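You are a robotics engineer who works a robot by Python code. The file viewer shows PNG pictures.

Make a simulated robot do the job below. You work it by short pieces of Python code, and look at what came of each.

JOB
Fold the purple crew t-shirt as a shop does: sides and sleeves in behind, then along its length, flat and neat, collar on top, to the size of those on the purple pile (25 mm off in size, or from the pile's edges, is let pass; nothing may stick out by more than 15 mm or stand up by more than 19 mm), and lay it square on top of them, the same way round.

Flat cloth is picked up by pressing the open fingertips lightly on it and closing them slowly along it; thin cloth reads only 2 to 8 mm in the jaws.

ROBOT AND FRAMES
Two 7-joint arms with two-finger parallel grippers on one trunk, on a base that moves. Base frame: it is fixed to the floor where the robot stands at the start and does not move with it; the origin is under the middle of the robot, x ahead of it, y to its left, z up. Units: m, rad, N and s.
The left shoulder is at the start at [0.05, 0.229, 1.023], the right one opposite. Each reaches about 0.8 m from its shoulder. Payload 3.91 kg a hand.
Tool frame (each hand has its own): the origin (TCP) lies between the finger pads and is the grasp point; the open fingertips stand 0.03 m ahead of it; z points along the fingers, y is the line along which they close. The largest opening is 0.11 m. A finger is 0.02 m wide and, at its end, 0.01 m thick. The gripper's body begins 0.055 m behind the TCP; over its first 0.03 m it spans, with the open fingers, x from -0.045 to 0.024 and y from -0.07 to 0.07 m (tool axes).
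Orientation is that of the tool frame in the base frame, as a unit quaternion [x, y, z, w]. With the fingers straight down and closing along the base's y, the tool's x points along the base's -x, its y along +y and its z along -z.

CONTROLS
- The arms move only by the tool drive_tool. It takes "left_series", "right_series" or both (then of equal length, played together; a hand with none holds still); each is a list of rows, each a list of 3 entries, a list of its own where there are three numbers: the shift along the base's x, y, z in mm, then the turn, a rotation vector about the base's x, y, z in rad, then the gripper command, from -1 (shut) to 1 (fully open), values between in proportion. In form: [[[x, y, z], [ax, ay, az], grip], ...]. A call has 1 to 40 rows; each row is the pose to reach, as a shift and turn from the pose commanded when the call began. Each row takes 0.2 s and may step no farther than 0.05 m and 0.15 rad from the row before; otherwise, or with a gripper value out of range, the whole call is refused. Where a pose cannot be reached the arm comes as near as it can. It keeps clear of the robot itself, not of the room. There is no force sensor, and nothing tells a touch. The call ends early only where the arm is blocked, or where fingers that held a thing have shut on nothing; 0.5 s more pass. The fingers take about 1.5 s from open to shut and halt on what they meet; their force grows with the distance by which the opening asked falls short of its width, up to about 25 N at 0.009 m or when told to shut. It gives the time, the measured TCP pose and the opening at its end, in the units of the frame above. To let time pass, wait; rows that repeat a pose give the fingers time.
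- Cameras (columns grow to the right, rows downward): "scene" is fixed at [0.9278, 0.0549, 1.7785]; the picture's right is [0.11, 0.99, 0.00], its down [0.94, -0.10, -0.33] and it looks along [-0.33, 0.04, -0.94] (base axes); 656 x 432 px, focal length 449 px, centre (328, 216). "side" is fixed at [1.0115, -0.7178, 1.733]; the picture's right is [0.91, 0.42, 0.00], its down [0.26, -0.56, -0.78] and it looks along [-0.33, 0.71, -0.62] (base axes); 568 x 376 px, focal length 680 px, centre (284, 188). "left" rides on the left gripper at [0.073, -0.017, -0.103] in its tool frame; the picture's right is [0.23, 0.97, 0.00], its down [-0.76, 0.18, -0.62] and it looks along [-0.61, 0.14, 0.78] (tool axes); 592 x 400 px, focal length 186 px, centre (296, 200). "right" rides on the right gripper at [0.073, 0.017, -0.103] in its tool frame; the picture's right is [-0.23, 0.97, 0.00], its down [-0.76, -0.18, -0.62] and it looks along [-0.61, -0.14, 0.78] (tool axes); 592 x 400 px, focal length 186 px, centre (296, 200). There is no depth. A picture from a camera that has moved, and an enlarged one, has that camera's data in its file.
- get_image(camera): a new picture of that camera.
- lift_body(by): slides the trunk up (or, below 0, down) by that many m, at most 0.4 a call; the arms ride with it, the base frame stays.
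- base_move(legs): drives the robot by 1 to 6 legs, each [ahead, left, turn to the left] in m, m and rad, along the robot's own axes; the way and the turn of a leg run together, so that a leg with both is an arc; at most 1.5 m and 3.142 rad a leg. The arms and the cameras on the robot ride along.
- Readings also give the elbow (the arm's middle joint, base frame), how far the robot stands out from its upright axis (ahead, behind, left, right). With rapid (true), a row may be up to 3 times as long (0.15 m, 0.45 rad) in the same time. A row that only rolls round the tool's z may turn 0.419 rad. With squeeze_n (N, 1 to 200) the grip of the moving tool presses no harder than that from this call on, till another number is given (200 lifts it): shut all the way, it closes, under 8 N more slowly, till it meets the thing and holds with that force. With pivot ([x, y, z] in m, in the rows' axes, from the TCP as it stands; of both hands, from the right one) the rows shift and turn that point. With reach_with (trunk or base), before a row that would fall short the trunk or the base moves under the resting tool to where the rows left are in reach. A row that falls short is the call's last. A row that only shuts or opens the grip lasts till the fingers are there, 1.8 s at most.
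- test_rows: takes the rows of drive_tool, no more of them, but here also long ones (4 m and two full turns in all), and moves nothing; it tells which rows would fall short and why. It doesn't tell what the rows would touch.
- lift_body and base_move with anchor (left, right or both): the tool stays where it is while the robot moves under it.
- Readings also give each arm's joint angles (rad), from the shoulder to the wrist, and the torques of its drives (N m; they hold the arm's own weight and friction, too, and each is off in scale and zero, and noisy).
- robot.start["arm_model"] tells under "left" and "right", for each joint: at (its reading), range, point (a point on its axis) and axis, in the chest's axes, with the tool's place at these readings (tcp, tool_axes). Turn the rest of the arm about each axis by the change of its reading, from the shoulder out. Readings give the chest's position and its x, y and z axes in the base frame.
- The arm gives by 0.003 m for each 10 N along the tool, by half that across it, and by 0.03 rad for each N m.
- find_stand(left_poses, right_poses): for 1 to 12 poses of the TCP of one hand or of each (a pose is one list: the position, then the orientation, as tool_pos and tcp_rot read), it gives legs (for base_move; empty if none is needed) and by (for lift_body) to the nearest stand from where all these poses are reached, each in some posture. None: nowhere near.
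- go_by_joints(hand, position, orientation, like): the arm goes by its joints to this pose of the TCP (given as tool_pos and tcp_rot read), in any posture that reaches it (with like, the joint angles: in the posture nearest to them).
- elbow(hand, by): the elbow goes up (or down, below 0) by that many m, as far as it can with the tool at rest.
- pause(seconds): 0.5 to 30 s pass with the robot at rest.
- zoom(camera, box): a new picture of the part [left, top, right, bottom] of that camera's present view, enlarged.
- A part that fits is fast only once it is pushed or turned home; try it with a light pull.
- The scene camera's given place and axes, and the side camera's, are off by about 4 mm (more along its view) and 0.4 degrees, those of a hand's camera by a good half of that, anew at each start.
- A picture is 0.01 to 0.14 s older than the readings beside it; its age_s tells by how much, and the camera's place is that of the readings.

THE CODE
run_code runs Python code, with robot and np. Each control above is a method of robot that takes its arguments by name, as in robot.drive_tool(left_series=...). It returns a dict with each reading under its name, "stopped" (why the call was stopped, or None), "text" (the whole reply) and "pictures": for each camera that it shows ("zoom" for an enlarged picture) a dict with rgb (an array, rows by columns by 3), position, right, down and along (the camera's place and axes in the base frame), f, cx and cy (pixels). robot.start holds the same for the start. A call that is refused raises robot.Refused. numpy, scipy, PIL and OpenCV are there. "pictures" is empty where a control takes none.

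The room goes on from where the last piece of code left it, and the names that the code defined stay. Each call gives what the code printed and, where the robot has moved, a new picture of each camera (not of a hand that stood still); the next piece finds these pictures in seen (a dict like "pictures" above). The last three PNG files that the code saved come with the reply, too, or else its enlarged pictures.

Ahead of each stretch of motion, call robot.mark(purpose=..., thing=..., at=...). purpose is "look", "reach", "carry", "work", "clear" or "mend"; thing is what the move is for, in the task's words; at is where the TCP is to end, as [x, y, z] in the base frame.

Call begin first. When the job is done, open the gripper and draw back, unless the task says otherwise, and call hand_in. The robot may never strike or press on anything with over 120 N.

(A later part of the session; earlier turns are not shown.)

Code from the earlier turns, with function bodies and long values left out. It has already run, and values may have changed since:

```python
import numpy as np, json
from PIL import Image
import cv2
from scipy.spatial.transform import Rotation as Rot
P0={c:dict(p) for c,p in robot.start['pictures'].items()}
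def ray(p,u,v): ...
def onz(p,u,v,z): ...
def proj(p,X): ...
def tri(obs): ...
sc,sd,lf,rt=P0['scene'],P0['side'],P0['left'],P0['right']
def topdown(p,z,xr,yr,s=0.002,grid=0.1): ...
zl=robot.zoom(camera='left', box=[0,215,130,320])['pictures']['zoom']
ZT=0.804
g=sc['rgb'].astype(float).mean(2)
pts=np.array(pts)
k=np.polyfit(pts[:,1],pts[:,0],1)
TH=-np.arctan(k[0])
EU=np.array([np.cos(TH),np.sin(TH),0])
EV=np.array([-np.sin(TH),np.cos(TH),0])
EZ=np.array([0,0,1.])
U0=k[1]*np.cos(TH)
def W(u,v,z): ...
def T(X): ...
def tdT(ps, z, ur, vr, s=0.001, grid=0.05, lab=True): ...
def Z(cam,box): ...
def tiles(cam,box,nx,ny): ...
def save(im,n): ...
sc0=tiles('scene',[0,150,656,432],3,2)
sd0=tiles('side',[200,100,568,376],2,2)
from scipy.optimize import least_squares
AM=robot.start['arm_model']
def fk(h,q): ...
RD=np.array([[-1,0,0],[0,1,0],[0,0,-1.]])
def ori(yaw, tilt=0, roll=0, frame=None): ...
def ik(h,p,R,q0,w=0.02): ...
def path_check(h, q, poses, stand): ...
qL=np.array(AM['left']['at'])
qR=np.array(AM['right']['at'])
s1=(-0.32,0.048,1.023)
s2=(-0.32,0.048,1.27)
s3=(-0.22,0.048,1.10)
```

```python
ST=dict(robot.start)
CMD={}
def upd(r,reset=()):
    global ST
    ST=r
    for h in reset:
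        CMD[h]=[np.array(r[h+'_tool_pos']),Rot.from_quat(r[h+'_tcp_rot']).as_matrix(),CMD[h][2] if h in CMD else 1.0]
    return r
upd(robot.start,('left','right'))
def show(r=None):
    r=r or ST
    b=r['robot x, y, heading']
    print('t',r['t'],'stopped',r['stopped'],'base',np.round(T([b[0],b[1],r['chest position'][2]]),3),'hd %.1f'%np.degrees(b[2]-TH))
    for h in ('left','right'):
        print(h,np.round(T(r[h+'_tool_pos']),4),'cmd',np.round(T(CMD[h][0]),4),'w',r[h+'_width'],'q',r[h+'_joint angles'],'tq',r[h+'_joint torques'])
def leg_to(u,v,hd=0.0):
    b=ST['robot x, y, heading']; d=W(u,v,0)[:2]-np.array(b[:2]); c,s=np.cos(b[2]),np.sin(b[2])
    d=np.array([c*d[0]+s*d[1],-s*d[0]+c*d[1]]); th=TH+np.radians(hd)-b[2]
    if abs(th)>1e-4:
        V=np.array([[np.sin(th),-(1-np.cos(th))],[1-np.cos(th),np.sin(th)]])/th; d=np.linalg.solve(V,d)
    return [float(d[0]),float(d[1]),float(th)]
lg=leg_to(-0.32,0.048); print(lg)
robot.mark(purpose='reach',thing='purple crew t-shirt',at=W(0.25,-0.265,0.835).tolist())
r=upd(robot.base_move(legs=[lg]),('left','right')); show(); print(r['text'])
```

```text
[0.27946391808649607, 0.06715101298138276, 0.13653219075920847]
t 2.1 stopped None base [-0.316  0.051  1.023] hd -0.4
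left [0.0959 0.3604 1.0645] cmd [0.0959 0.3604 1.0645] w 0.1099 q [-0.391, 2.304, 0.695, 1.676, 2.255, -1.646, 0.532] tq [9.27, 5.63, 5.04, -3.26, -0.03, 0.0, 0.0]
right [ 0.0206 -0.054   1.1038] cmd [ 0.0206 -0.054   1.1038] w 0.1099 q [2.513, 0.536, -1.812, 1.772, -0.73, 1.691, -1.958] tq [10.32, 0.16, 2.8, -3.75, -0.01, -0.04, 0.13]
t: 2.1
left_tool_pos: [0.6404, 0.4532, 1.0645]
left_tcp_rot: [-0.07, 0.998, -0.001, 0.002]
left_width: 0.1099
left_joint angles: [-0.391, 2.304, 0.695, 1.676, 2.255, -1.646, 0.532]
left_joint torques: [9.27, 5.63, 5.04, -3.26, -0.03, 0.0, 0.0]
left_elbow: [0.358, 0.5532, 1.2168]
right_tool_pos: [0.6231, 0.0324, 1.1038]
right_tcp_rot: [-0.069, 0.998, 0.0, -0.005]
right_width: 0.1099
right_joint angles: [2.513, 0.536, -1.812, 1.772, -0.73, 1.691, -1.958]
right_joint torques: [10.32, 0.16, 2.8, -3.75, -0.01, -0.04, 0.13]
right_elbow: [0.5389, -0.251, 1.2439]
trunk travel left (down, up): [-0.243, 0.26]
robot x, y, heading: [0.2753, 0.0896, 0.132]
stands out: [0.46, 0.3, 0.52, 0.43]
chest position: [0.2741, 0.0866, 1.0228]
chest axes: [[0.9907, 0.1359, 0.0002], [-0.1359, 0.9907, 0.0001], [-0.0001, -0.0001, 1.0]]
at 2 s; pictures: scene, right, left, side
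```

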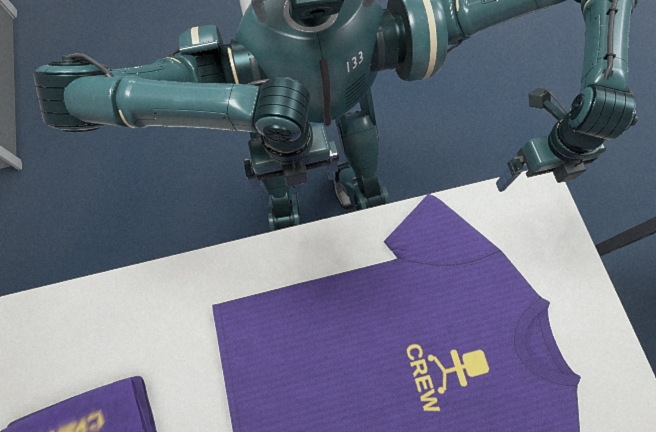

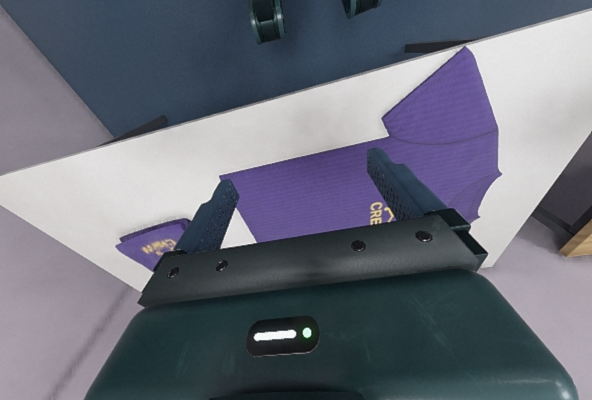

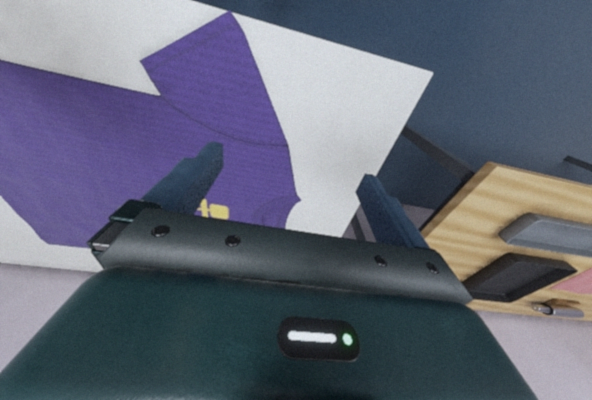

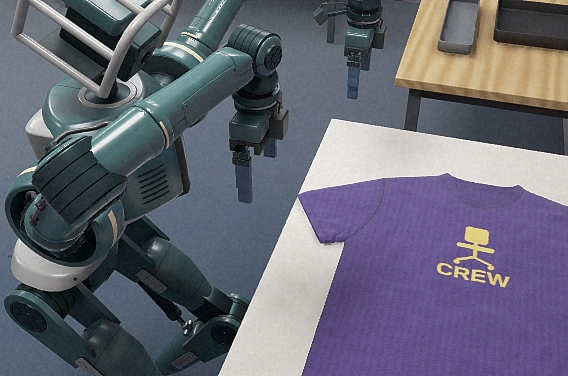

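```python
S1={c:dict(p) for c,p in seen.items()}
za=Z('scene',[260,20,420,140]); zb=Z('side',[100,110,260,240])
from scipy.spatial.transform import Slerp
from scipy.interpolate import PchipInterpolator
def gcmd(w): return float(np.clip(w/0.055-1,-1,1))
def rows_from(h,poses):
    p0,R0,_=CMD[h]
    return [[((p-p0)*1000).tolist(),Rot.from_matrix(R@R0.T).as_rotvec().tolist(),float(g)] for p,R,g in poses]
def curve(keys,n,ease=True,ts=None):
    # keys: rows of (u,v,z,yaw,tilt,roll,grip) -> n poses, smooth through the keys
    K=np.array(keys,float)
    if ts is None:
        d=np.maximum(np.linalg.norm(np.diff(K[:,:3],axis=0),axis=1)/0.05,np.radians(np.linalg.norm(np.diff(K[:,3:6],axis=0),axis=1))/0.15)+1e-3
        ts=np.r_[0,np.cumsum(d)]
    ts=np.array(ts,float)/ts[-1]
    s=np.arange(1,n+1)/n
    if ease: s=0.6*s+0.4*(3*s**2-2*s**3)
    Q=PchipInterpolator(ts,K)(s)
    return Q
def toposes(Q): return [(W(*q[:3]),ori(*q[3:6]),q[6]) for q in Q]
KEY={}
def drive(L=None,R=None,test=False,**kw):
    a={}; ps={}
    for h,Q in (('left',L),('right',R)):
        if Q is not None: ps[h]=toposes(Q); a[h+'_series']=rows_from(h,ps[h])
    if test:
        r=robot.test_rows(**a); print(r['text']); return r
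    r=robot.drive_tool(**a,**kw); upd(r)
    for h,Q in (('left',L),('right',R)):
        if Q is not None: CMD[h]=list(ps[h][-1]); KEY[h]=np.array(Q[-1],float)
    if r['stopped']: print('STOPPED',r['text'])
    return r
KEY['right']=np.r_[T(CMD['right'][0]),0,0,0,1]; KEY['left']=np.r_[T(CMD['left'][0]),0,0,0,1]
QR=curve([KEY['right'],[0.20,-0.27,1.12,-55,6,-9,0.6]],10)
drive(R=QR,test=True)
```

```text
every row is in reach
at 2 s; pictures: scene, side, 033_zoom.png, 034_zoom.png
```

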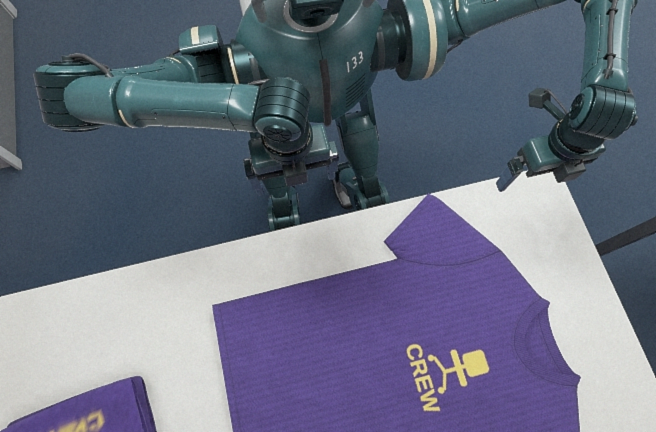

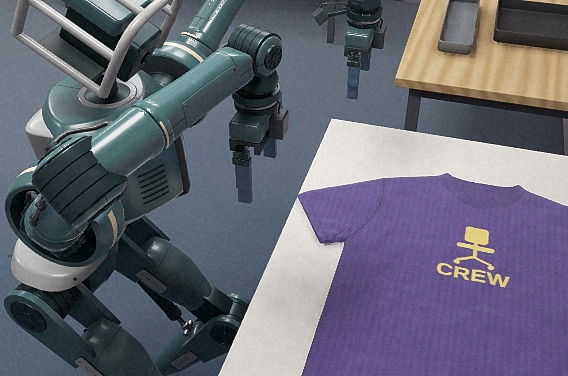

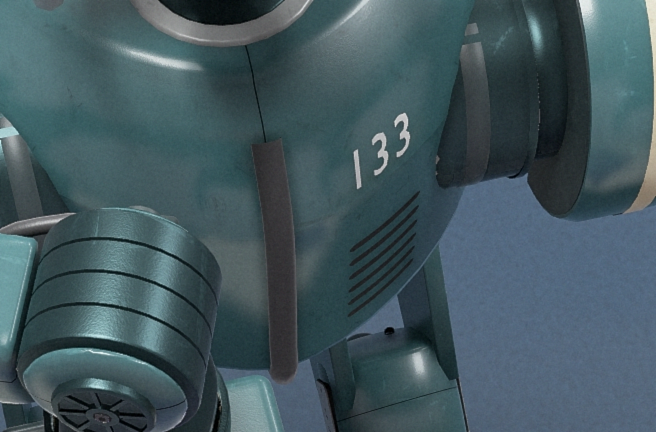

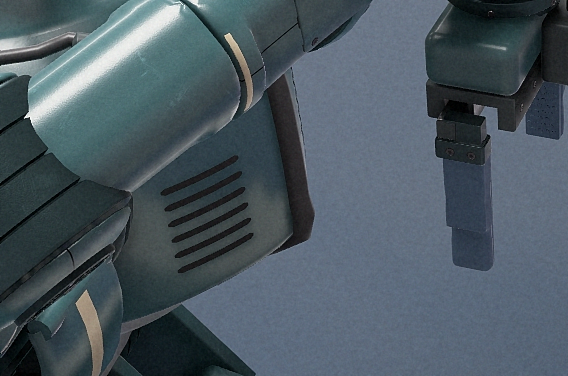

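```python
X,e=tri([(za,283,378),(zb,310,236)]); print('bar bottom',T(X),e)
for uv in ((314,215),(303,150),(290,70)):
    o,d=ray(zb,*uv); t=(0.049-o@EV)/(d@EV); print('bar',T(o+t*d))
robot.mark(purpose='reach',thing='purple crew t-shirt, hem',at=W(0.25,-0.265,0.835).tolist())
r=drive(R=QR); show()
```

```text
bar bottom [-0.15778175  0.0476331   0.93821112] [array([0.3, 1.6]), array([-1.1, -0.9])]
bar [-0.15319386  0.049       0.9548386 ]
bar [-0.1559162   0.049       1.00586235]
bar [-0.15872679  0.049       1.06538294]
t 4.7 stopped None base [-0.315  0.051  1.022] hd -0.4
left [0.0964 0.3608 1.0644] cmd [0.0959 0.3604 1.0645] w 0.1099 q [-0.391, 2.304, 0.695, 1.676, 2.255, -1.648, 0.532] tq [8.55, 6.36, 5.14, -3.61, 0.05, -0.09, -0.03]
right [ 0.2007 -0.2703  1.1194] cmd [ 0.2  -0.27  1.12] w 0.0896 q [2.435, 0.6, -2.155, 1.145, -1.126, 1.796, -1.82] tq [14.14, -3.46, 2.8, -2.98, -0.28, -0.1, 0.11]
at 5 s; pictures: scene, right, side
```

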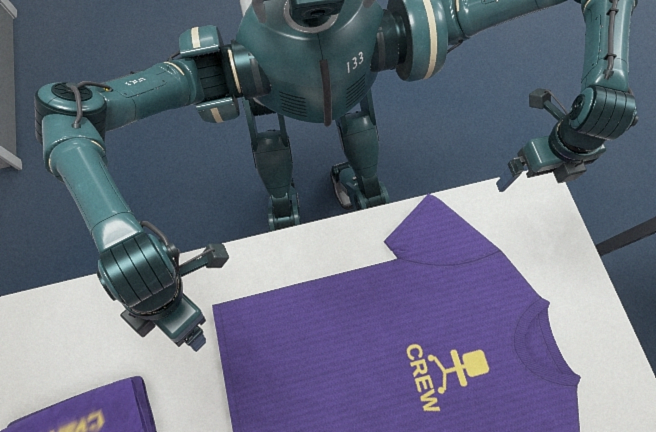

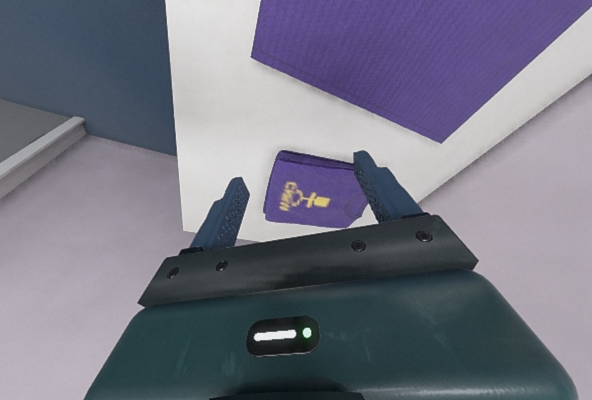

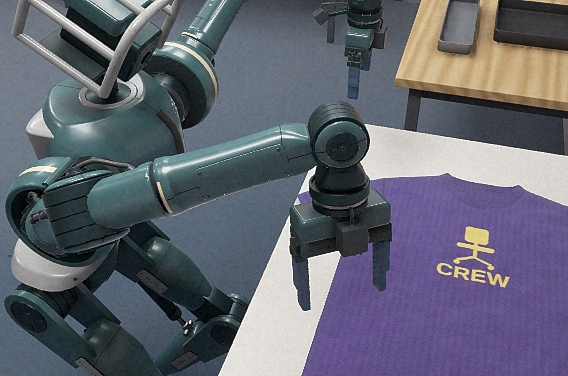

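```python
S2={c:dict(p) for c,p in seen.items()}
zp=Z('right',[245,135,385,235]); zp2=robot.zoom(camera='scene', box=[0,355,170,432])['pictures']['zoom']
pile_r1=zp
save(zp['rgb'],'a.png'); save(zp2['rgb'],'b.png')
save(tdT(zp,0.85,(0.15,0.68),(-0.8,-0.3),s=0.0007),'c.png')
```

```text
at 5 s; pictures: a.png, b.png, c.png
```

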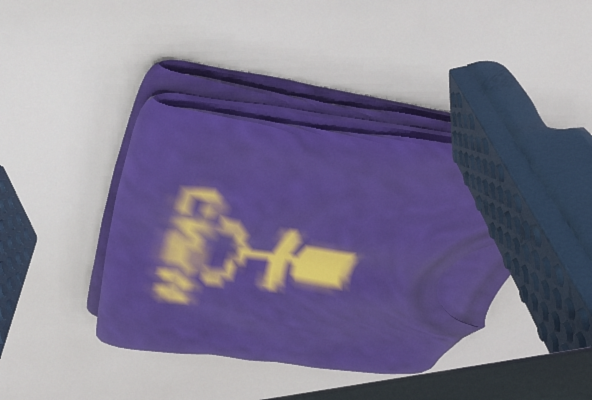

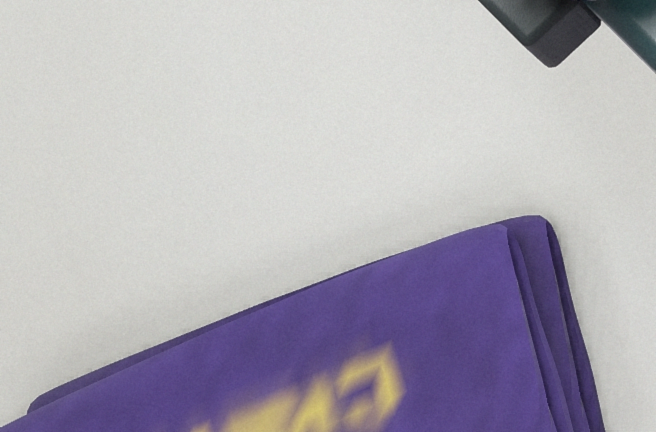

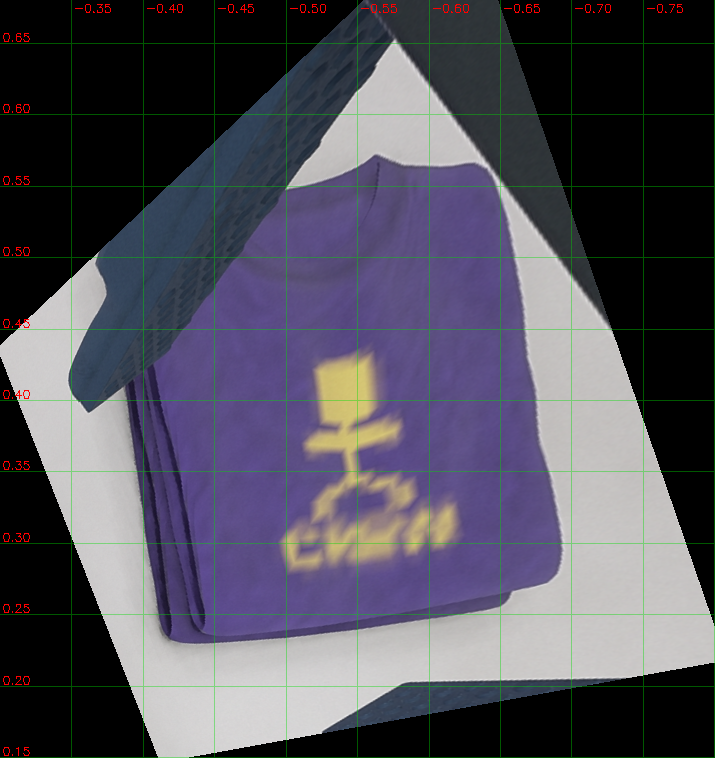

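```python
def big(p,box,k=3,gain=1.0,grid=20):
    l,t,r,b=box; im=np.clip(p['rgb'][t:b,l:r].astype(float)*gain,0,255).astype(np.uint8)
    im=cv2.resize(im,None,fx=k,fy=k,interpolation=cv2.INTER_CUBIC)
    for x in range((l//grid+1)*grid,r,grid):
        cv2.line(im,((x-l)*k,0),((x-l)*k,8),(255,0,0),1); cv2.putText(im,str(x),((x-l)*k-10,20),0,0.35,(255,0,0),1)
    for y in range((t//grid+1)*grid,b,grid):
        cv2.line(im,(0,(y-t)*k),(8,(y-t)*k),(255,0,0),1); cv2.putText(im,str(y),(10,(y-t)*k+4),0,0.35,(255,0,0),1)
    return im
save(big(zl,[0,50,320,350],3,1.2),'a.png'); save(big(zp,[250,150,560,400],3,1.2),'b.png')
```

```text
at 5 s; pictures: a.png, b.png
```

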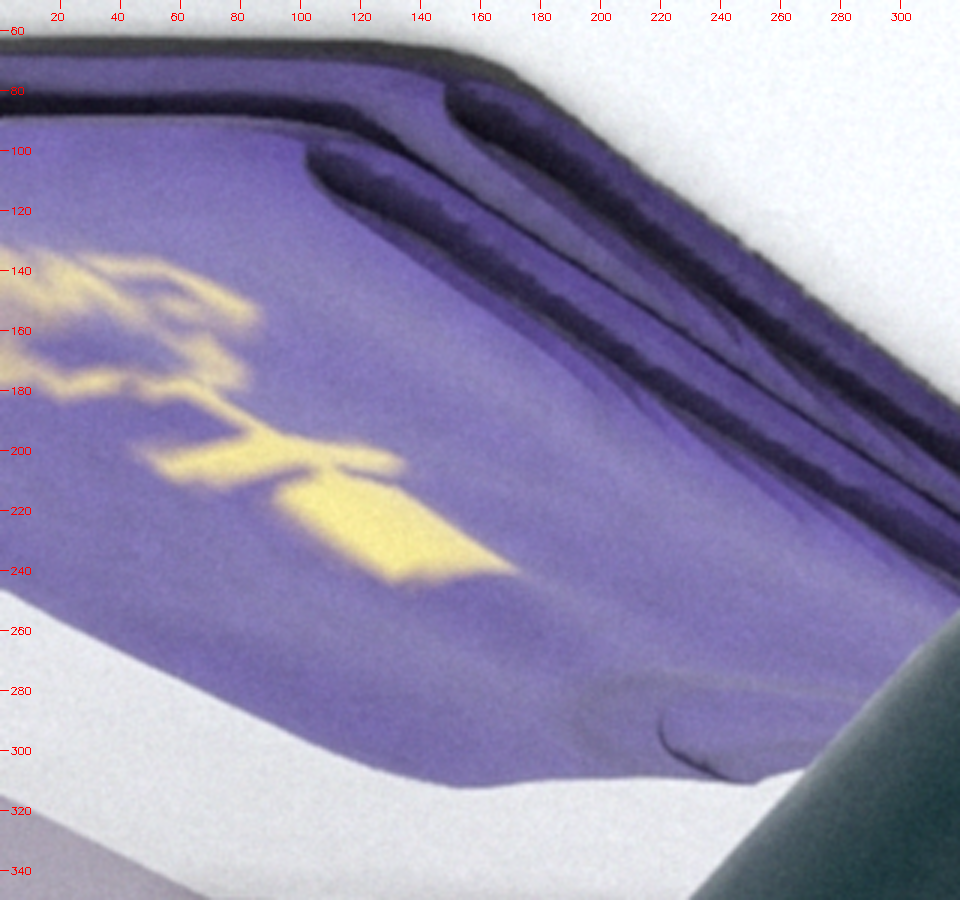

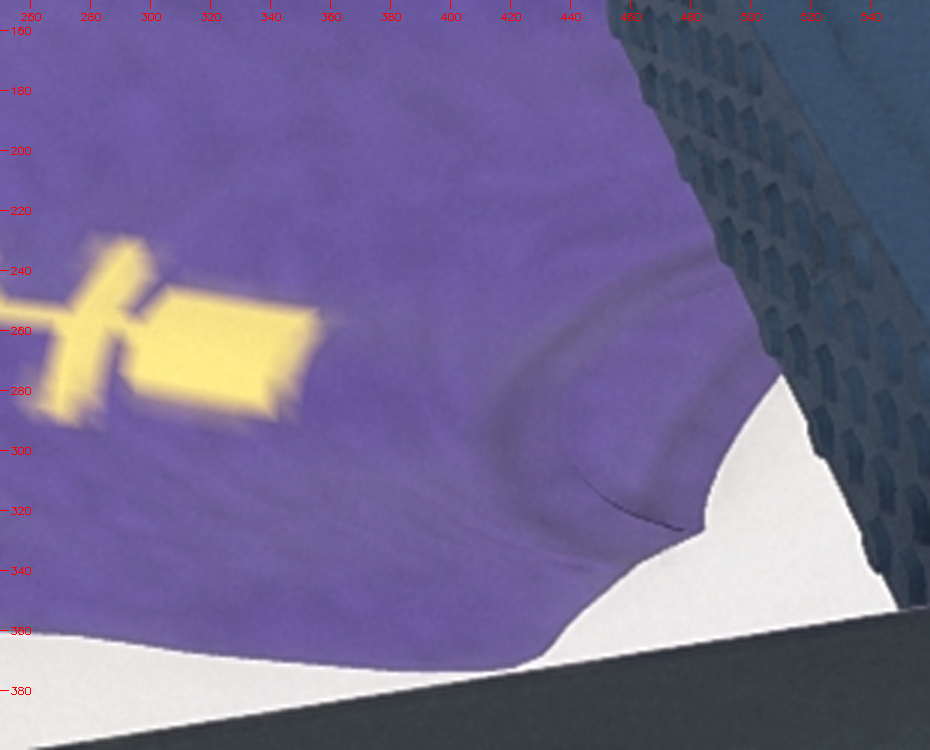

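```python
for n,a,b in (('collar tip',(250,311),(485,327)),('shoulder',(152,312),(425,371)),('head TL',(171,240),(356,254)),('head TR',(131,243),(341,288)),('cross',(88,198),(276,257)),('fold corner',(102,102),(153,98))):
    X,e=tri([(zl,*a),(zp,*b)]); print(n,np.round(T(X),3),e)
for n,a,b in (('fold corner',(503,227),(153,98)),('low fold corner',(547,221),(158,63)),('C',(391,345),(184,188)),('C2',(403,390),(217,191)),('low right',(28,408),(88,308))):
    X,e=tri([(zp2,*a),(zp,*b)]); print(n,np.round(T(X),3),e)
r2=S2['right']
print('hem near',T(tri([(sc,212.5,305.5),(r2,251,58)])[0]),T(onz(r2,251,58,0.806)),T(onz(r2,441,143,0.806)))
```

```text
collar tip [ 0.581 -0.562  0.847] [array([-6.3, -2.8]), array([ 7.1, -1. ])]
shoulder [ 0.551 -0.616  0.864] [array([-7.1, -1.9]), array([ 6. , -1.5])]
head TL [ 0.418 -0.508  0.859] [array([-5.7, -1.4]), array([ 4.9, -1.6])]
head TR [ 0.427 -0.546  0.86 ] [array([-5.6, -1.2]), array([ 4.2, -1.6])]
cross [ 0.367 -0.538  0.854] [array([-3. , -0.5]), array([ 2. , -0.9])]
fold corner [ 0.241 -0.439  0.85 ] [array([-6.6, -1.1]), array([ 4.5, -2.3])]
fold corner [ 0.241 -0.453  0.836] [array([2.9, 1.7]), array([-2.4,  1.3])]
low fold corner [ 0.241 -0.44   0.816] [array([0., 0.]), array([-0. , -0.1])]
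C [ 0.283 -0.511  0.842] [array([2.2, 1.3]), array([-1.6,  0.8])]
C2 [ 0.306 -0.507  0.841] [array([2.9, 1.6]), array([-2. ,  1.1])]
low right [ 0.267 -0.71   0.804] [array([2.9, 3.1]), array([-2.4,  0.7])]
hem near [ 0.13615591 -0.27761898  0.83045636] [ 0.13376209 -0.28638582  0.806     ] [ 0.61124619 -0.2787303   0.806     ]
at 5 s; pictures: none, as the robot has not moved
```

```python
from scipy.ndimage import map_coordinates, gaussian_filter
LINES={'near':((0,-0.85),(0,0.56),0),'left':((0.02,0.568),(0.75,0.568),0),'right':((0.02,-0.90),(0.75,-0.90),0),'far':((0.78,-0.85),(0.78,0.55),0),
 'seam':((0.131,-0.27),(0.131,0.12),1),'hem':((0.14,-0.281),(0.60,-0.281),1),'sltop':((0.03,0.277),(0.155,0.356),1),'slopen':((0.01,0.233),(0.078,0.125),1),
 'sh':((0.18,0.367),(0.275,0.402),1),'sh2':((0.487,0.402),(0.58,0.367),1),'fseam':((0.625,-0.27),(0.625,0.10),1)}
print(T(onz(S2['right'],181,231,ZT)),T(onz(P0['right'],133,263,ZT)),T(onz(S1['right'],492,266,ZT)),T(onz(S2['right'],500,146,ZT)))
views=[('scene',0,sc),('side',0,sd),('left',0,P0['left']),('right',0,P0['right']),('left',1,S1['left']),('right',1,S1['right']),('right',2,S2['right'])]
ims=[]
for c,i,p in views[2:]:
    ims.append(tdT(p,ZT,(-0.1,0.9),(-1.0,0.7),s=0.0025,grid=0.1))
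save(np.vstack([np.hstack(ims[:2]),np.hstack(ims[2:4]),np.hstack([ims[4],tdT(sc,ZT,(-0.1,0.9),(-1.0,0.7),s=0.0025,grid=0.1)])]),'a.png')
```

```text
[ 0.0011169 -0.9353244  0.804    ] [ 0.00646608 -0.91197448  0.804     ] [0.73770772 0.54716022 0.804     ] [ 0.76973077 -0.22756065  0.804     ]
at 5 s; pictures: a.png
```

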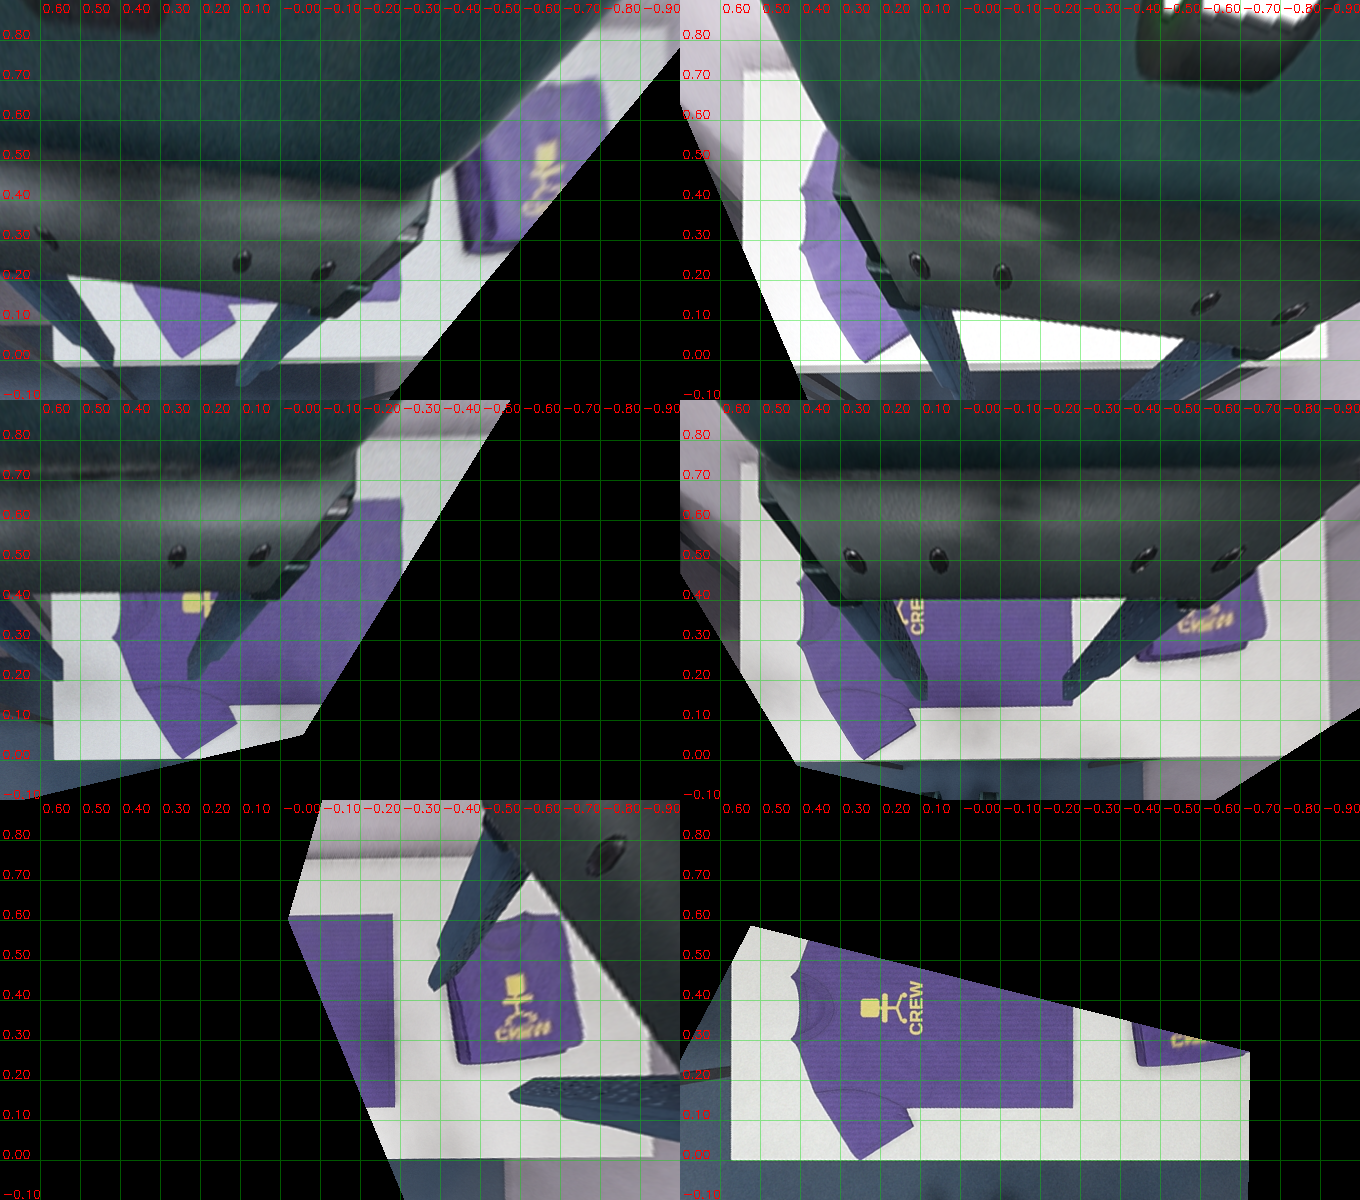

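```python
def edgepts(p,a,b,n=14,hw=4):
    g=gaussian_filter(p['rgb'].astype(float),(0.6,0.6,0)); a=np.array(a,float); b=np.array(b,float)
    d=(b-a)/np.linalg.norm(b-a); nn=np.array([-d[1],d[0]]); out=[]; s=np.arange(-hw,hw+.01,0.1)
    for t in np.linspace(0,1,n):
        c=a+(b-a)*t; pr=0
        for k in (-1,0,1):
            q=c+k*d+s[:,None]*nn
            pr=pr+np.stack([map_coordinates(g[...,j],[q[:,1]-.5,q[:,0]-.5],order=1,mode='nearest') for j in range(3)],1)
        gr=gaussian_filter(np.abs(np.gradient(pr.sum(1))),4); i=np.argmax(gr)
        if 3<i<len(s)-4: out.append(c+s[i]*nn)
    return np.array(out)
SEG=[ # view index, line, a, b
(0,'near',(8,294),(415,198)),(0,'near',(445,190),(550,165)),(0,'left',(560,172),(652,366)),(0,'seam',(220,304),(392,261)),(0,'hem',(214,315),(232,425)),(0,'sltop',(445,203),(495,245)),(0,'slopen',(424,200),(390,236)),(0,'sh',(505,256),(538,294)),(0,'sh2',(579,392),(580,428)),
(1,'near',(221,370),(294,203)),(1,'near',(303,184),(329,125)),(1,'left',(340,121),(560,155)),(1,'seam',(304,370),(343,248)),(1,'sltop',(315,189),(378,179)),(1,'sh',(390,178),(435,176)),(1,'sh2',(530,193),(563,205)),
(2,'near',(5,156),(160,167)),(2,'near',(230,172),(275,175)),(2,'near',(300,176),(355,180)),(2,'seam',(85,208),(112,210)),(2,'sltop',(298,188),(322,228)),(2,'slopen',(240,200),(280,181)),(2,'far',(22,307),(55,308)),(2,'hem',(80,216),(92,230)),
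(3,'near',(245,229),(365,191)),(3,'near',(420,174),(480,158)),(3,'near',(510,147),(585,124)),(3,'left',(540,277),(588,212)),(3,'sltop',(503,165),(521,191)),(3,'far',(505,288),(528,285)),
(4,'near',(240,15),(425,70)),(4,'left',(430,79),(375,175)),(4,'seam',(5,61),(152,94)),(4,'sltop',(243,30),(284,135)),(4,'slopen',(148,58),(222,16)),(4,'sh',(290,150),(296,188)),(4,'hem',(3,195),(40,238)),(4,'far',(3,262),(85,269)),(4,'fseam',(55,244),(85,245)),
(5,'near',(10,173),(455,49)),(5,'near',(480,42),(585,12)),(5,'right',(6,182),(132,286)),(5,'left',(500,256),(588,123)),(5,'seam',(228,175),(383,137)),(5,'hem',(241,215),(254,237)),(5,'sltop',(478,62),(497,122)),(5,'slopen',(388,113),(460,51)),(5,'sh',(498,137),(498,166)),
(6,'near',(166,8),(181,222)),(6,'seam',(261,6),(252,52)),(6,'hem',(258,61),(435,140)),(6,'fseam',(448,137),(585,13)),(6,'far',(425,200),(585,78)),(6,'right',(250,241),(275,244))]
OB=[]
vis=[np.ascontiguousarray(p['rgb']).copy() for c,i,p in views]
for vi,ln,a,b in SEG:
    e=edgepts(views[vi][2],a,b,n=10,hw=4)
    if len(e)<3: print('few',vi,ln); continue
    OB.append((vi,ln,e))
    for q in e: cv2.circle(vis[vi],(int(q[0]),int(q[1])),1,(255,0,0),-1)
save(np.vstack([np.hstack(vis[2:4]),np.hstack(vis[4:6]),np.hstack([vis[6],vis[0][:400,:592]])]),'a.png')
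```

```text
few 2 near
few 2 near
at 5 s; pictures: a.png
```

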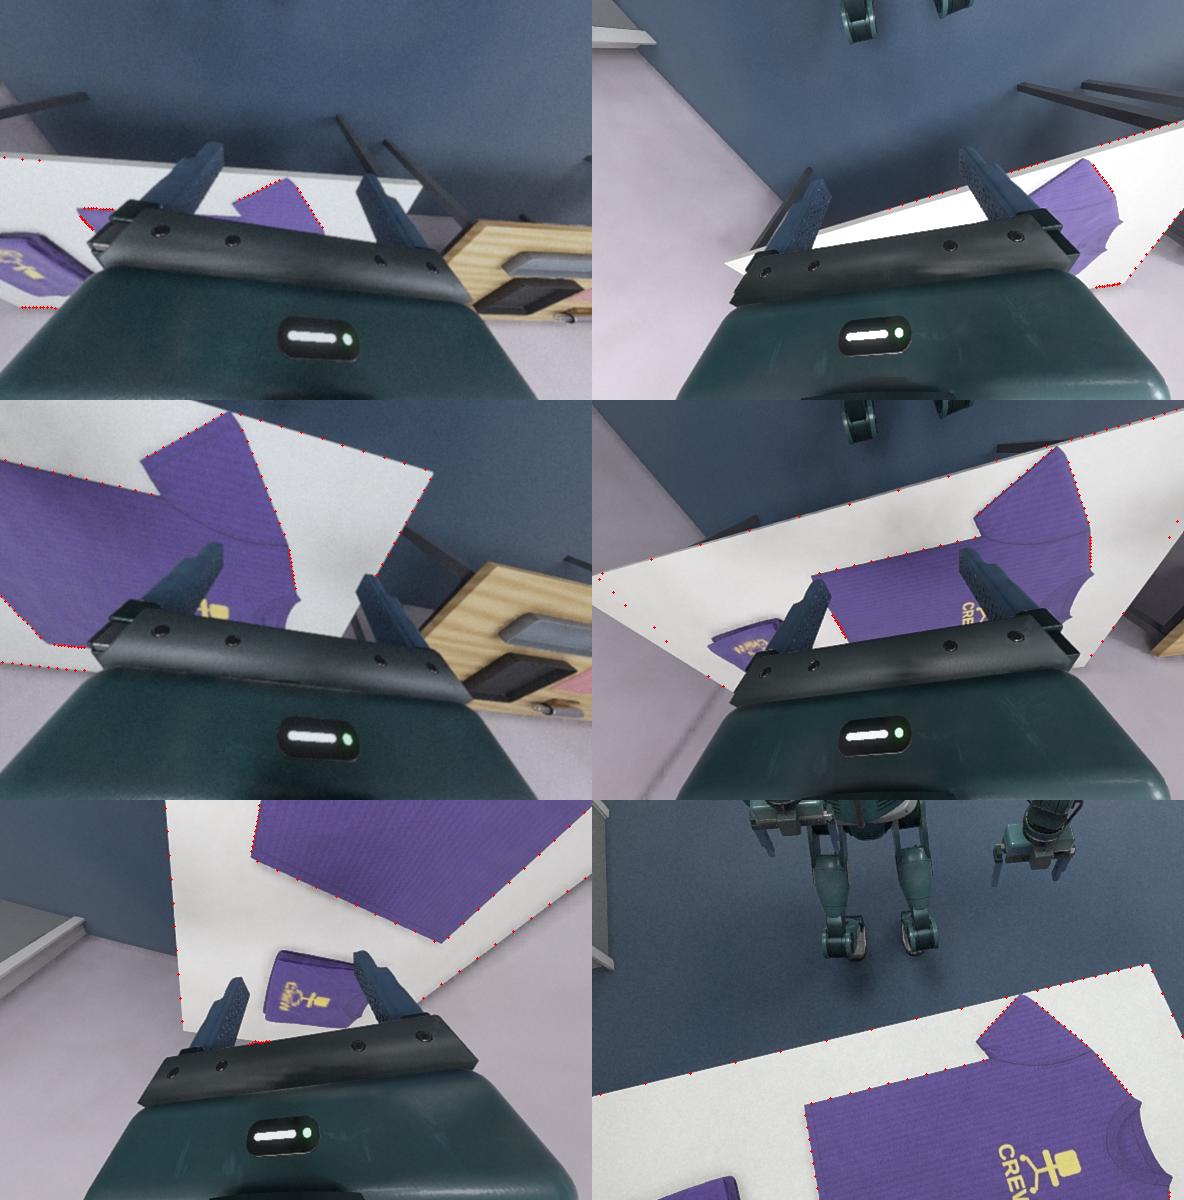

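```python
OB2=[(vi,ln,e) for vi,ln,e in OB if not (ln=='near' and vi in (2,3,5)) and not (vi==5 and ln in('right','left'))]
LN=list(LINES); CAMS=['scene','side','left','right']
LINES['right']=((0.02,-0.93),(0.75,-0.93),0)
def corr(p,m,pv=None):
    B=np.stack([p['right'],p['down'],p['along']],1).astype(float)
    pos=np.array(p['position'])+B@m[:3]; B=B@Rot.from_rotvec(m[3:6]).as_matrix()
    if pv is not None: pos=pos+pv[:3]; B=Rot.from_rotvec(pv[3:]).as_matrix()@B
    q=dict(p); q.update(position=pos,right=B[:,0],down=B[:,1],along=B[:,2]); return q
def unpack(x):
    zt=x[0]; L=x[1:1+2*len(LN)].reshape(-1,2); k=1+2*len(LN); M=x[k:k+24].reshape(4,6); PV=x[k+24:].reshape(-1,6); return zt,L,M,PV
def lineends(ln,L,zt):
    a,b,s=LINES[ln]; a=np.array(a);b=np.array(b); d=(b-a)/np.linalg.norm(b-a); n=np.array([-d[1],d[0]]); o=L[LN.index(ln)]
    return W(*(a+n*o[0]),zt+0.003*s),W(*(b+n*o[1]),zt+0.003*s)
def res(x,ret=False):
    zt,L,M,PV=unpack(x); r=[]; det=[]
    for vi,ln,e in OB2:
        c,i,p=views[vi]; q=corr(p,M[CAMS.index(c)],PV[vi-2] if vi>=2 else None)
        A,B=lineends(ln,L,zt); n=np.cross(A-q['position'],B-q['position'])
        l=np.array([n@q['right'],n@q['down'],n@q['along']]); l/=np.hypot(l[0],l[1])
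        d=l[0]*(e[:,0]-q['cx'])+l[1]*(e[:,1]-q['cy'])+l[2]*q['f']; r.append(d/0.7); det.append((vi,ln,round(float(np.median(d)),2),round(float(np.std(d)),2)))
    r.append((M[:2,:3]/0.004).ravel()); r.append((M[:2,3:]/np.radians(0.4)).ravel()); r.append((M[2:,:3]/0.0025).ravel()); r.append((M[2:,3:]/np.radians(0.35)).ravel())
    r.append((PV[:,:3]/0.002).ravel()); r.append((PV[:,3:]/np.radians(0.2)).ravel()); r.append(L.ravel()/0.05)
    return det if ret else np.concatenate(r)
x0=np.r_[ZT,np.zeros(2*len(LN)+24+6*(len(views)-2))]
sol=least_squares(res,x0,loss='soft_l1',x_scale=0.005); zt,L,M,PV=unpack(sol.x)
print('zt',zt,'cost',sol.cost)
for ln in LN: print(ln,[np.round(T(a)[:2],4) for a in lineends(ln,L,zt)])
for c,m in zip(CAMS,M): print(c,np.round(m[:3]*1000,1),np.round(np.degrees(m[3:]),2))
for v,m in zip(views[2:],PV): print(v[:2],np.round(m[:3]*1000,1),np.round(np.degrees(m[3:]),2))
print(res(sol.x,True))
```

```text
zt 0.8007743637406155 cost 23.745736415877797
near [array([ 0.0073, -0.85  ]), array([-5.0e-04,  5.6e-01])]
left [array([0.02  , 0.5742]), array([0.75  , 0.5775])]
right [array([ 0.02  , -1.0409]), array([ 0.75  , -0.7578])]
far [array([ 0.7753, -0.85  ]), array([0.7755, 0.55  ])]
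seam [array([ 0.1345, -0.27  ]), array([0.1331, 0.12  ])]
hem [array([ 0.14  , -0.2814]), array([ 0.6   , -0.2786])]
sltop [array([0.03 , 0.277]), array([0.155 , 0.3559])]
slopen [array([0.0114, 0.2339]), array([0.0806, 0.1267])]
sh [array([0.1793, 0.3689]), array([0.2742, 0.4043])]
sh2 [array([0.4884, 0.4056]), array([0.5819, 0.3722])]
fseam [array([ 0.627, -0.27 ]), array([0.6254, 0.1   ])]
scene [-0.1  1.   1. ] [-0.12  0.   -0.29]
side [-0.6 -0.3 -0.6] [-0.17  0.17  0.04]
left [ 0.  -0.6  1.7] [0.2  0.42 0.58]
right [-0.1 -0.  -5.3] [-0.09  0.27  0.5 ]
('left', 0) [ 0.3 -0.1 -1.1] [0.03 0.02 0.07]
('right', 0) [ 0.1 -0.   0. ] [ 0.03 -0.07  0.1 ]
('left', 1) [-0.1  0.2  0. ] [ 0.08  0.08 -0.09]
('right', 1) [-0.7 -0.7  0.9] [ 0.05 -0.09 -0.01]
('right', 2) [0.3 0.7 0.2] [ 0.13  0.02 -0.13]
[(0, 'near', -0.15, 0.04), (0, 'near', -0.01, 0.06), (0, 'left', -0.02, 0.05), (0, 'seam', 0.18, 0.14), (0, 'hem', -0.03, 0.08), (0, 'sltop', 0.11, 0.09), (0, 'slopen', 0.06, 0.1), (0, 'sh', -0.02, 0.08), (0, 'sh2', -0.03, 0.11), (1, 'near', 0.04, 0.03), (1, 'near', 0.02, 0.07), (1, 'left', -0.06, 0.12), (1, 'seam', -0.03, 0.12), (1, 'sltop', -0.07, 0.19), (1, 'sh', 0.02, 0.2), (1, 'sh2', 0.08, 0.08), (2, 'seam', -0.07, 0.14), (2, 'sltop', -0.02, 0.09), (2, 'slopen', -0.03, 0.06), (2, 'far', -0.02, 0.19), (2, 'hem', 0.18, 0.27), (3, 'left', 0.07, 0.15), (3, 'sltop', -0.05, 0.09), (3, 'far', 0.02, 0.13), (4, 'near', -0.01, 0.14), (4, 'left', -0.05, 0.15), (4, 'seam', -0.02, 0.12), (4, 'sltop', 0.02, 0.16), (4, 'slopen', -0.05, 0.19), (4, 'sh', -0.11, 0.11), (4, 'hem', 0.1, 0.34), (4, 'far', -0.01, 0.08), (4, 'fseam', -0.08, 0.14), (5, 'seam', 0.07, 0.1), (5, 'hem', -0.04, 0.12), (5, 'sltop', -0.06, 0.13), (5, 'slopen', 0.03, 0.11), (5, 'sh', 0.1, 0.04), (6, 'near', 0.11, 0.16), (6,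 'seam', -0.07, 0.08), (6, 'hem', 0.01, 0.08), (6, 'fseam', 0.04, 0.07), (6, 'far', -0.03, 0.15), (6, 'right', 0.03, 0.93)]
at 5 s; pictures: none, as the robot has not moved
```

```python
MM={c:M[i].copy() for i,c in enumerate(CAMS)}; ZT=0.801
def C(p,c,pv=None): return corr(p,MM[c],pv)
czl=C(zl,'left',PV[0]); czp=C(zp,'right',PV[4]); czp2=C(zp2,'scene')
for n,a,b in (('collar tip',(250,311),(485,327)),('shoulder',(152,312),(425,371)),('head TL',(171,240),(356,254)),('head TR',(131,243),(341,288)),('cross',(88,198),(276,257)),('fold corner',(102,102),(153,98))):
    X,e=tri([(czl,*a),(czp,*b)]); print(n,np.round(T(X),3),e)
for n,a,b in (('fold corner',(503,227),(153,98)),('low fold corner',(547,221),(158,63)),('C',(391,345),(184,188)),('C2',(403,390),(217,191)),('low right',(28,408),(88,308))):
    X,e=tri([(czp2,*a),(czp,*b)]); print(n,np.round(T(X),3),e)
save(tdT(czp,0.84,(0.15,0.68),(-0.8,-0.3),s=0.0007),'c.png')
```

```text
collar tip [ 0.626 -0.603  0.812] [array([-2.6, -1.2]), array([ 2.8, -0.5])]
shoulder [ 0.598 -0.666  0.827] [array([-4.7, -1.2]), array([ 3.7, -1. ])]
head TL [ 0.442 -0.535  0.832] [array([-3.7, -0.9]), array([ 3. , -1.1])]
head TR [ 0.453 -0.577  0.83 ] [array([-4.4, -0.9]), array([ 3.1, -1.2])]
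cross [ 0.386 -0.564  0.827] [array([-3.1, -0.5]), array([ 1.9, -0.9])]
fold corner [ 0.247 -0.449  0.831] [array([-7.2, -1.2]), array([ 4.7, -2.5])]
fold corner [ 0.245 -0.455  0.827] [array([2.4, 1.4]), array([-1.9,  1.1])]
low fold corner [ 0.245 -0.442  0.806] [array([-0., -0.]), array([-0. , -0.1])]
C [ 0.288 -0.512  0.836] [array([0.8, 0.5]), array([-0.6,  0.2])]
C2 [ 0.31  -0.508  0.836] [array([1.7, 0.9]), array([-1.2,  0.6])]
low right [ 0.271 -0.714  0.798] [array([0.2, 0.1]), array([-0.1, -0.1])]
at 5 s; pictures: c.png
```

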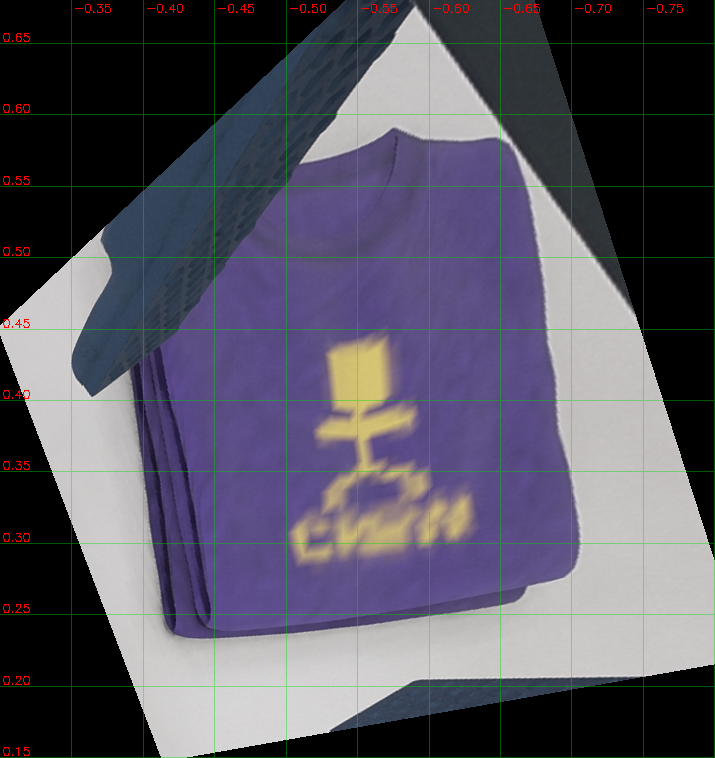

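```python
def chest_frame():
    return np.array(ST['chest position']),np.array(ST['chest axes']).T
def ikW(h,key,q0):
    c,A=chest_frame(); p=A.T@(W(*key[:3])-c); R=A.T@ori(*key[3:6]); q=np.array(q0,float)
    for _ in range(3): q,e,er,el=ik(h,p,R,q)
    return q,e,er
UF=0.243
kL=np.array([UF,0.372,0.97,-90,0,0,1.0])
q,e,er=ikW('left',kL,[2.2,0.65,-2.2,1.15,-1.0,1.5,1.9]); print(q,e,er)
q0=np.array(ST['left_joint angles']); c,A=chest_frame()
for s in np.linspace(0,1,7):
    P,Rr,pts=fk('left',q0+(q-q0)*s); print(np.round(T(A@P+c),2),np.round(T(A@pts[3]+c),2))
robot.mark(purpose='reach',thing='purple crew t-shirt, shoulder',at=W(UF,0.372,0.831).tolist())
r=robot.go_by_joints(hand='left',position=W(*kL[:3]).tolist(),orientation=Rot.from_matrix(ori(*kL[3:6])).as_quat().tolist(),like=q.tolist())
upd(r); CMD['left']=[W(*kL[:3]),ori(*kL[3:6]),1.0]; KEY['left']=kL.copy(); show()
```

```text
[ 2.17603148  0.64386271 -2.24374089  1.13349126 -1.0280855   1.54106641
  1.89072797] 4.4174797414297334e-13 2.650964703862467e-12
[0.1  0.36 1.06] [-0.17  0.5   1.22]
[0.16 0.58 1.1 ] [-0.25  0.55  1.16]
[0.18 0.72 1.08] [-0.27  0.58  1.08]
[0.26 0.66 1.05] [-0.22  0.58  1.01]
[0.32 0.44 1.03] [-0.14  0.56  1.  ]
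[0.29 0.29 0.97] [-0.07  0.51  1.05]
[0.24 0.37 0.97] [-0.05  0.45  1.16]
t 10.8 stopped None base [-0.315  0.051  1.023] hd -0.4
left [0.243  0.3711 0.9694] cmd [0.243 0.372 0.97 ] w 0.1099 q [2.152, 0.658, -2.192, 1.136, -1.066, 1.559, 1.906] tq [13.74, -2.54, 4.9, -2.53, -0.05, -0.08, 0.0]
right [ 0.2006 -0.2701  1.1203] cmd [ 0.2  -0.27  1.12] w 0.0896 q [2.433, 0.602, -2.149, 1.147, -1.129, 1.799, -1.82] tq [13.77, -3.57, 3.29, -3.29, -0.2, 0.02, 0.09]
at 11 s; pictures: scene, left, side
```

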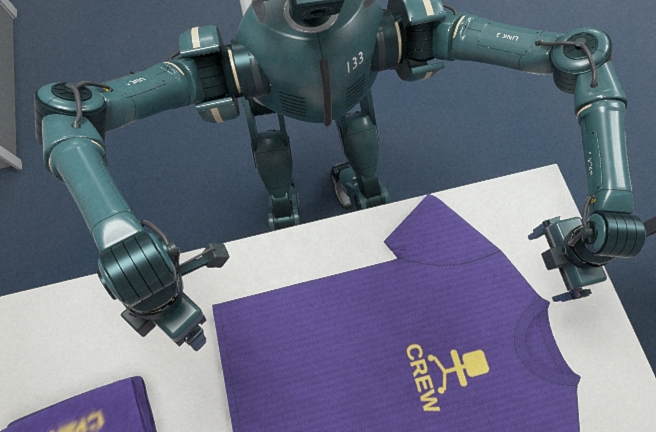

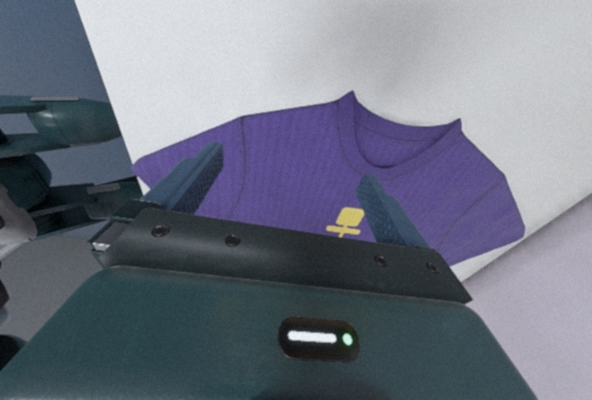

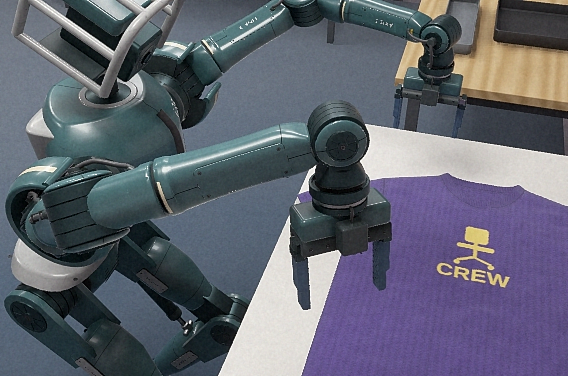

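```python
S3={c:dict(p) for c,p in seen.items()}
G50=gcmd(0.05)
n=18
QR=curve([KEY['right'],[0.235,-0.268,0.98,-200,0,0,0.1],[UF,-0.266,0.86,-270,0,0,G50]],n,ts=[0,0.6,1])
QL=curve([KEY['left'],[UF,0.372,0.86,-90,0,0,G50]],n)
robot.mark(purpose='reach',thing='purple crew t-shirt, shoulder and hem',at=W(UF,-0.266,0.831).tolist())
r=drive(L=QL,R=QR,rapid=True); show()
```

```text
t 15.0 stopped None base [-0.315  0.051  1.023] hd -0.4
left [0.243  0.3716 0.8597] cmd [0.243 0.372 0.86 ] w 0.049 q [1.963, 0.714, -2.182, 1.243, -1.176, 1.358, 1.969] tq [14.21, -2.04, 5.4, -2.55, 0.0, 0.02, -0.05]
right [ 0.2432 -0.2652  0.8596] cmd [ 0.243 -0.266  0.86 ] w 0.0496 q [1.957, 0.695, -2.169, 1.244, -1.173, 1.358, 1.984] tq [16.66, -1.37, 3.87, -2.05, 0.0, -0.01, 0.05]
at 15 s; pictures: scene, right, left, side
```

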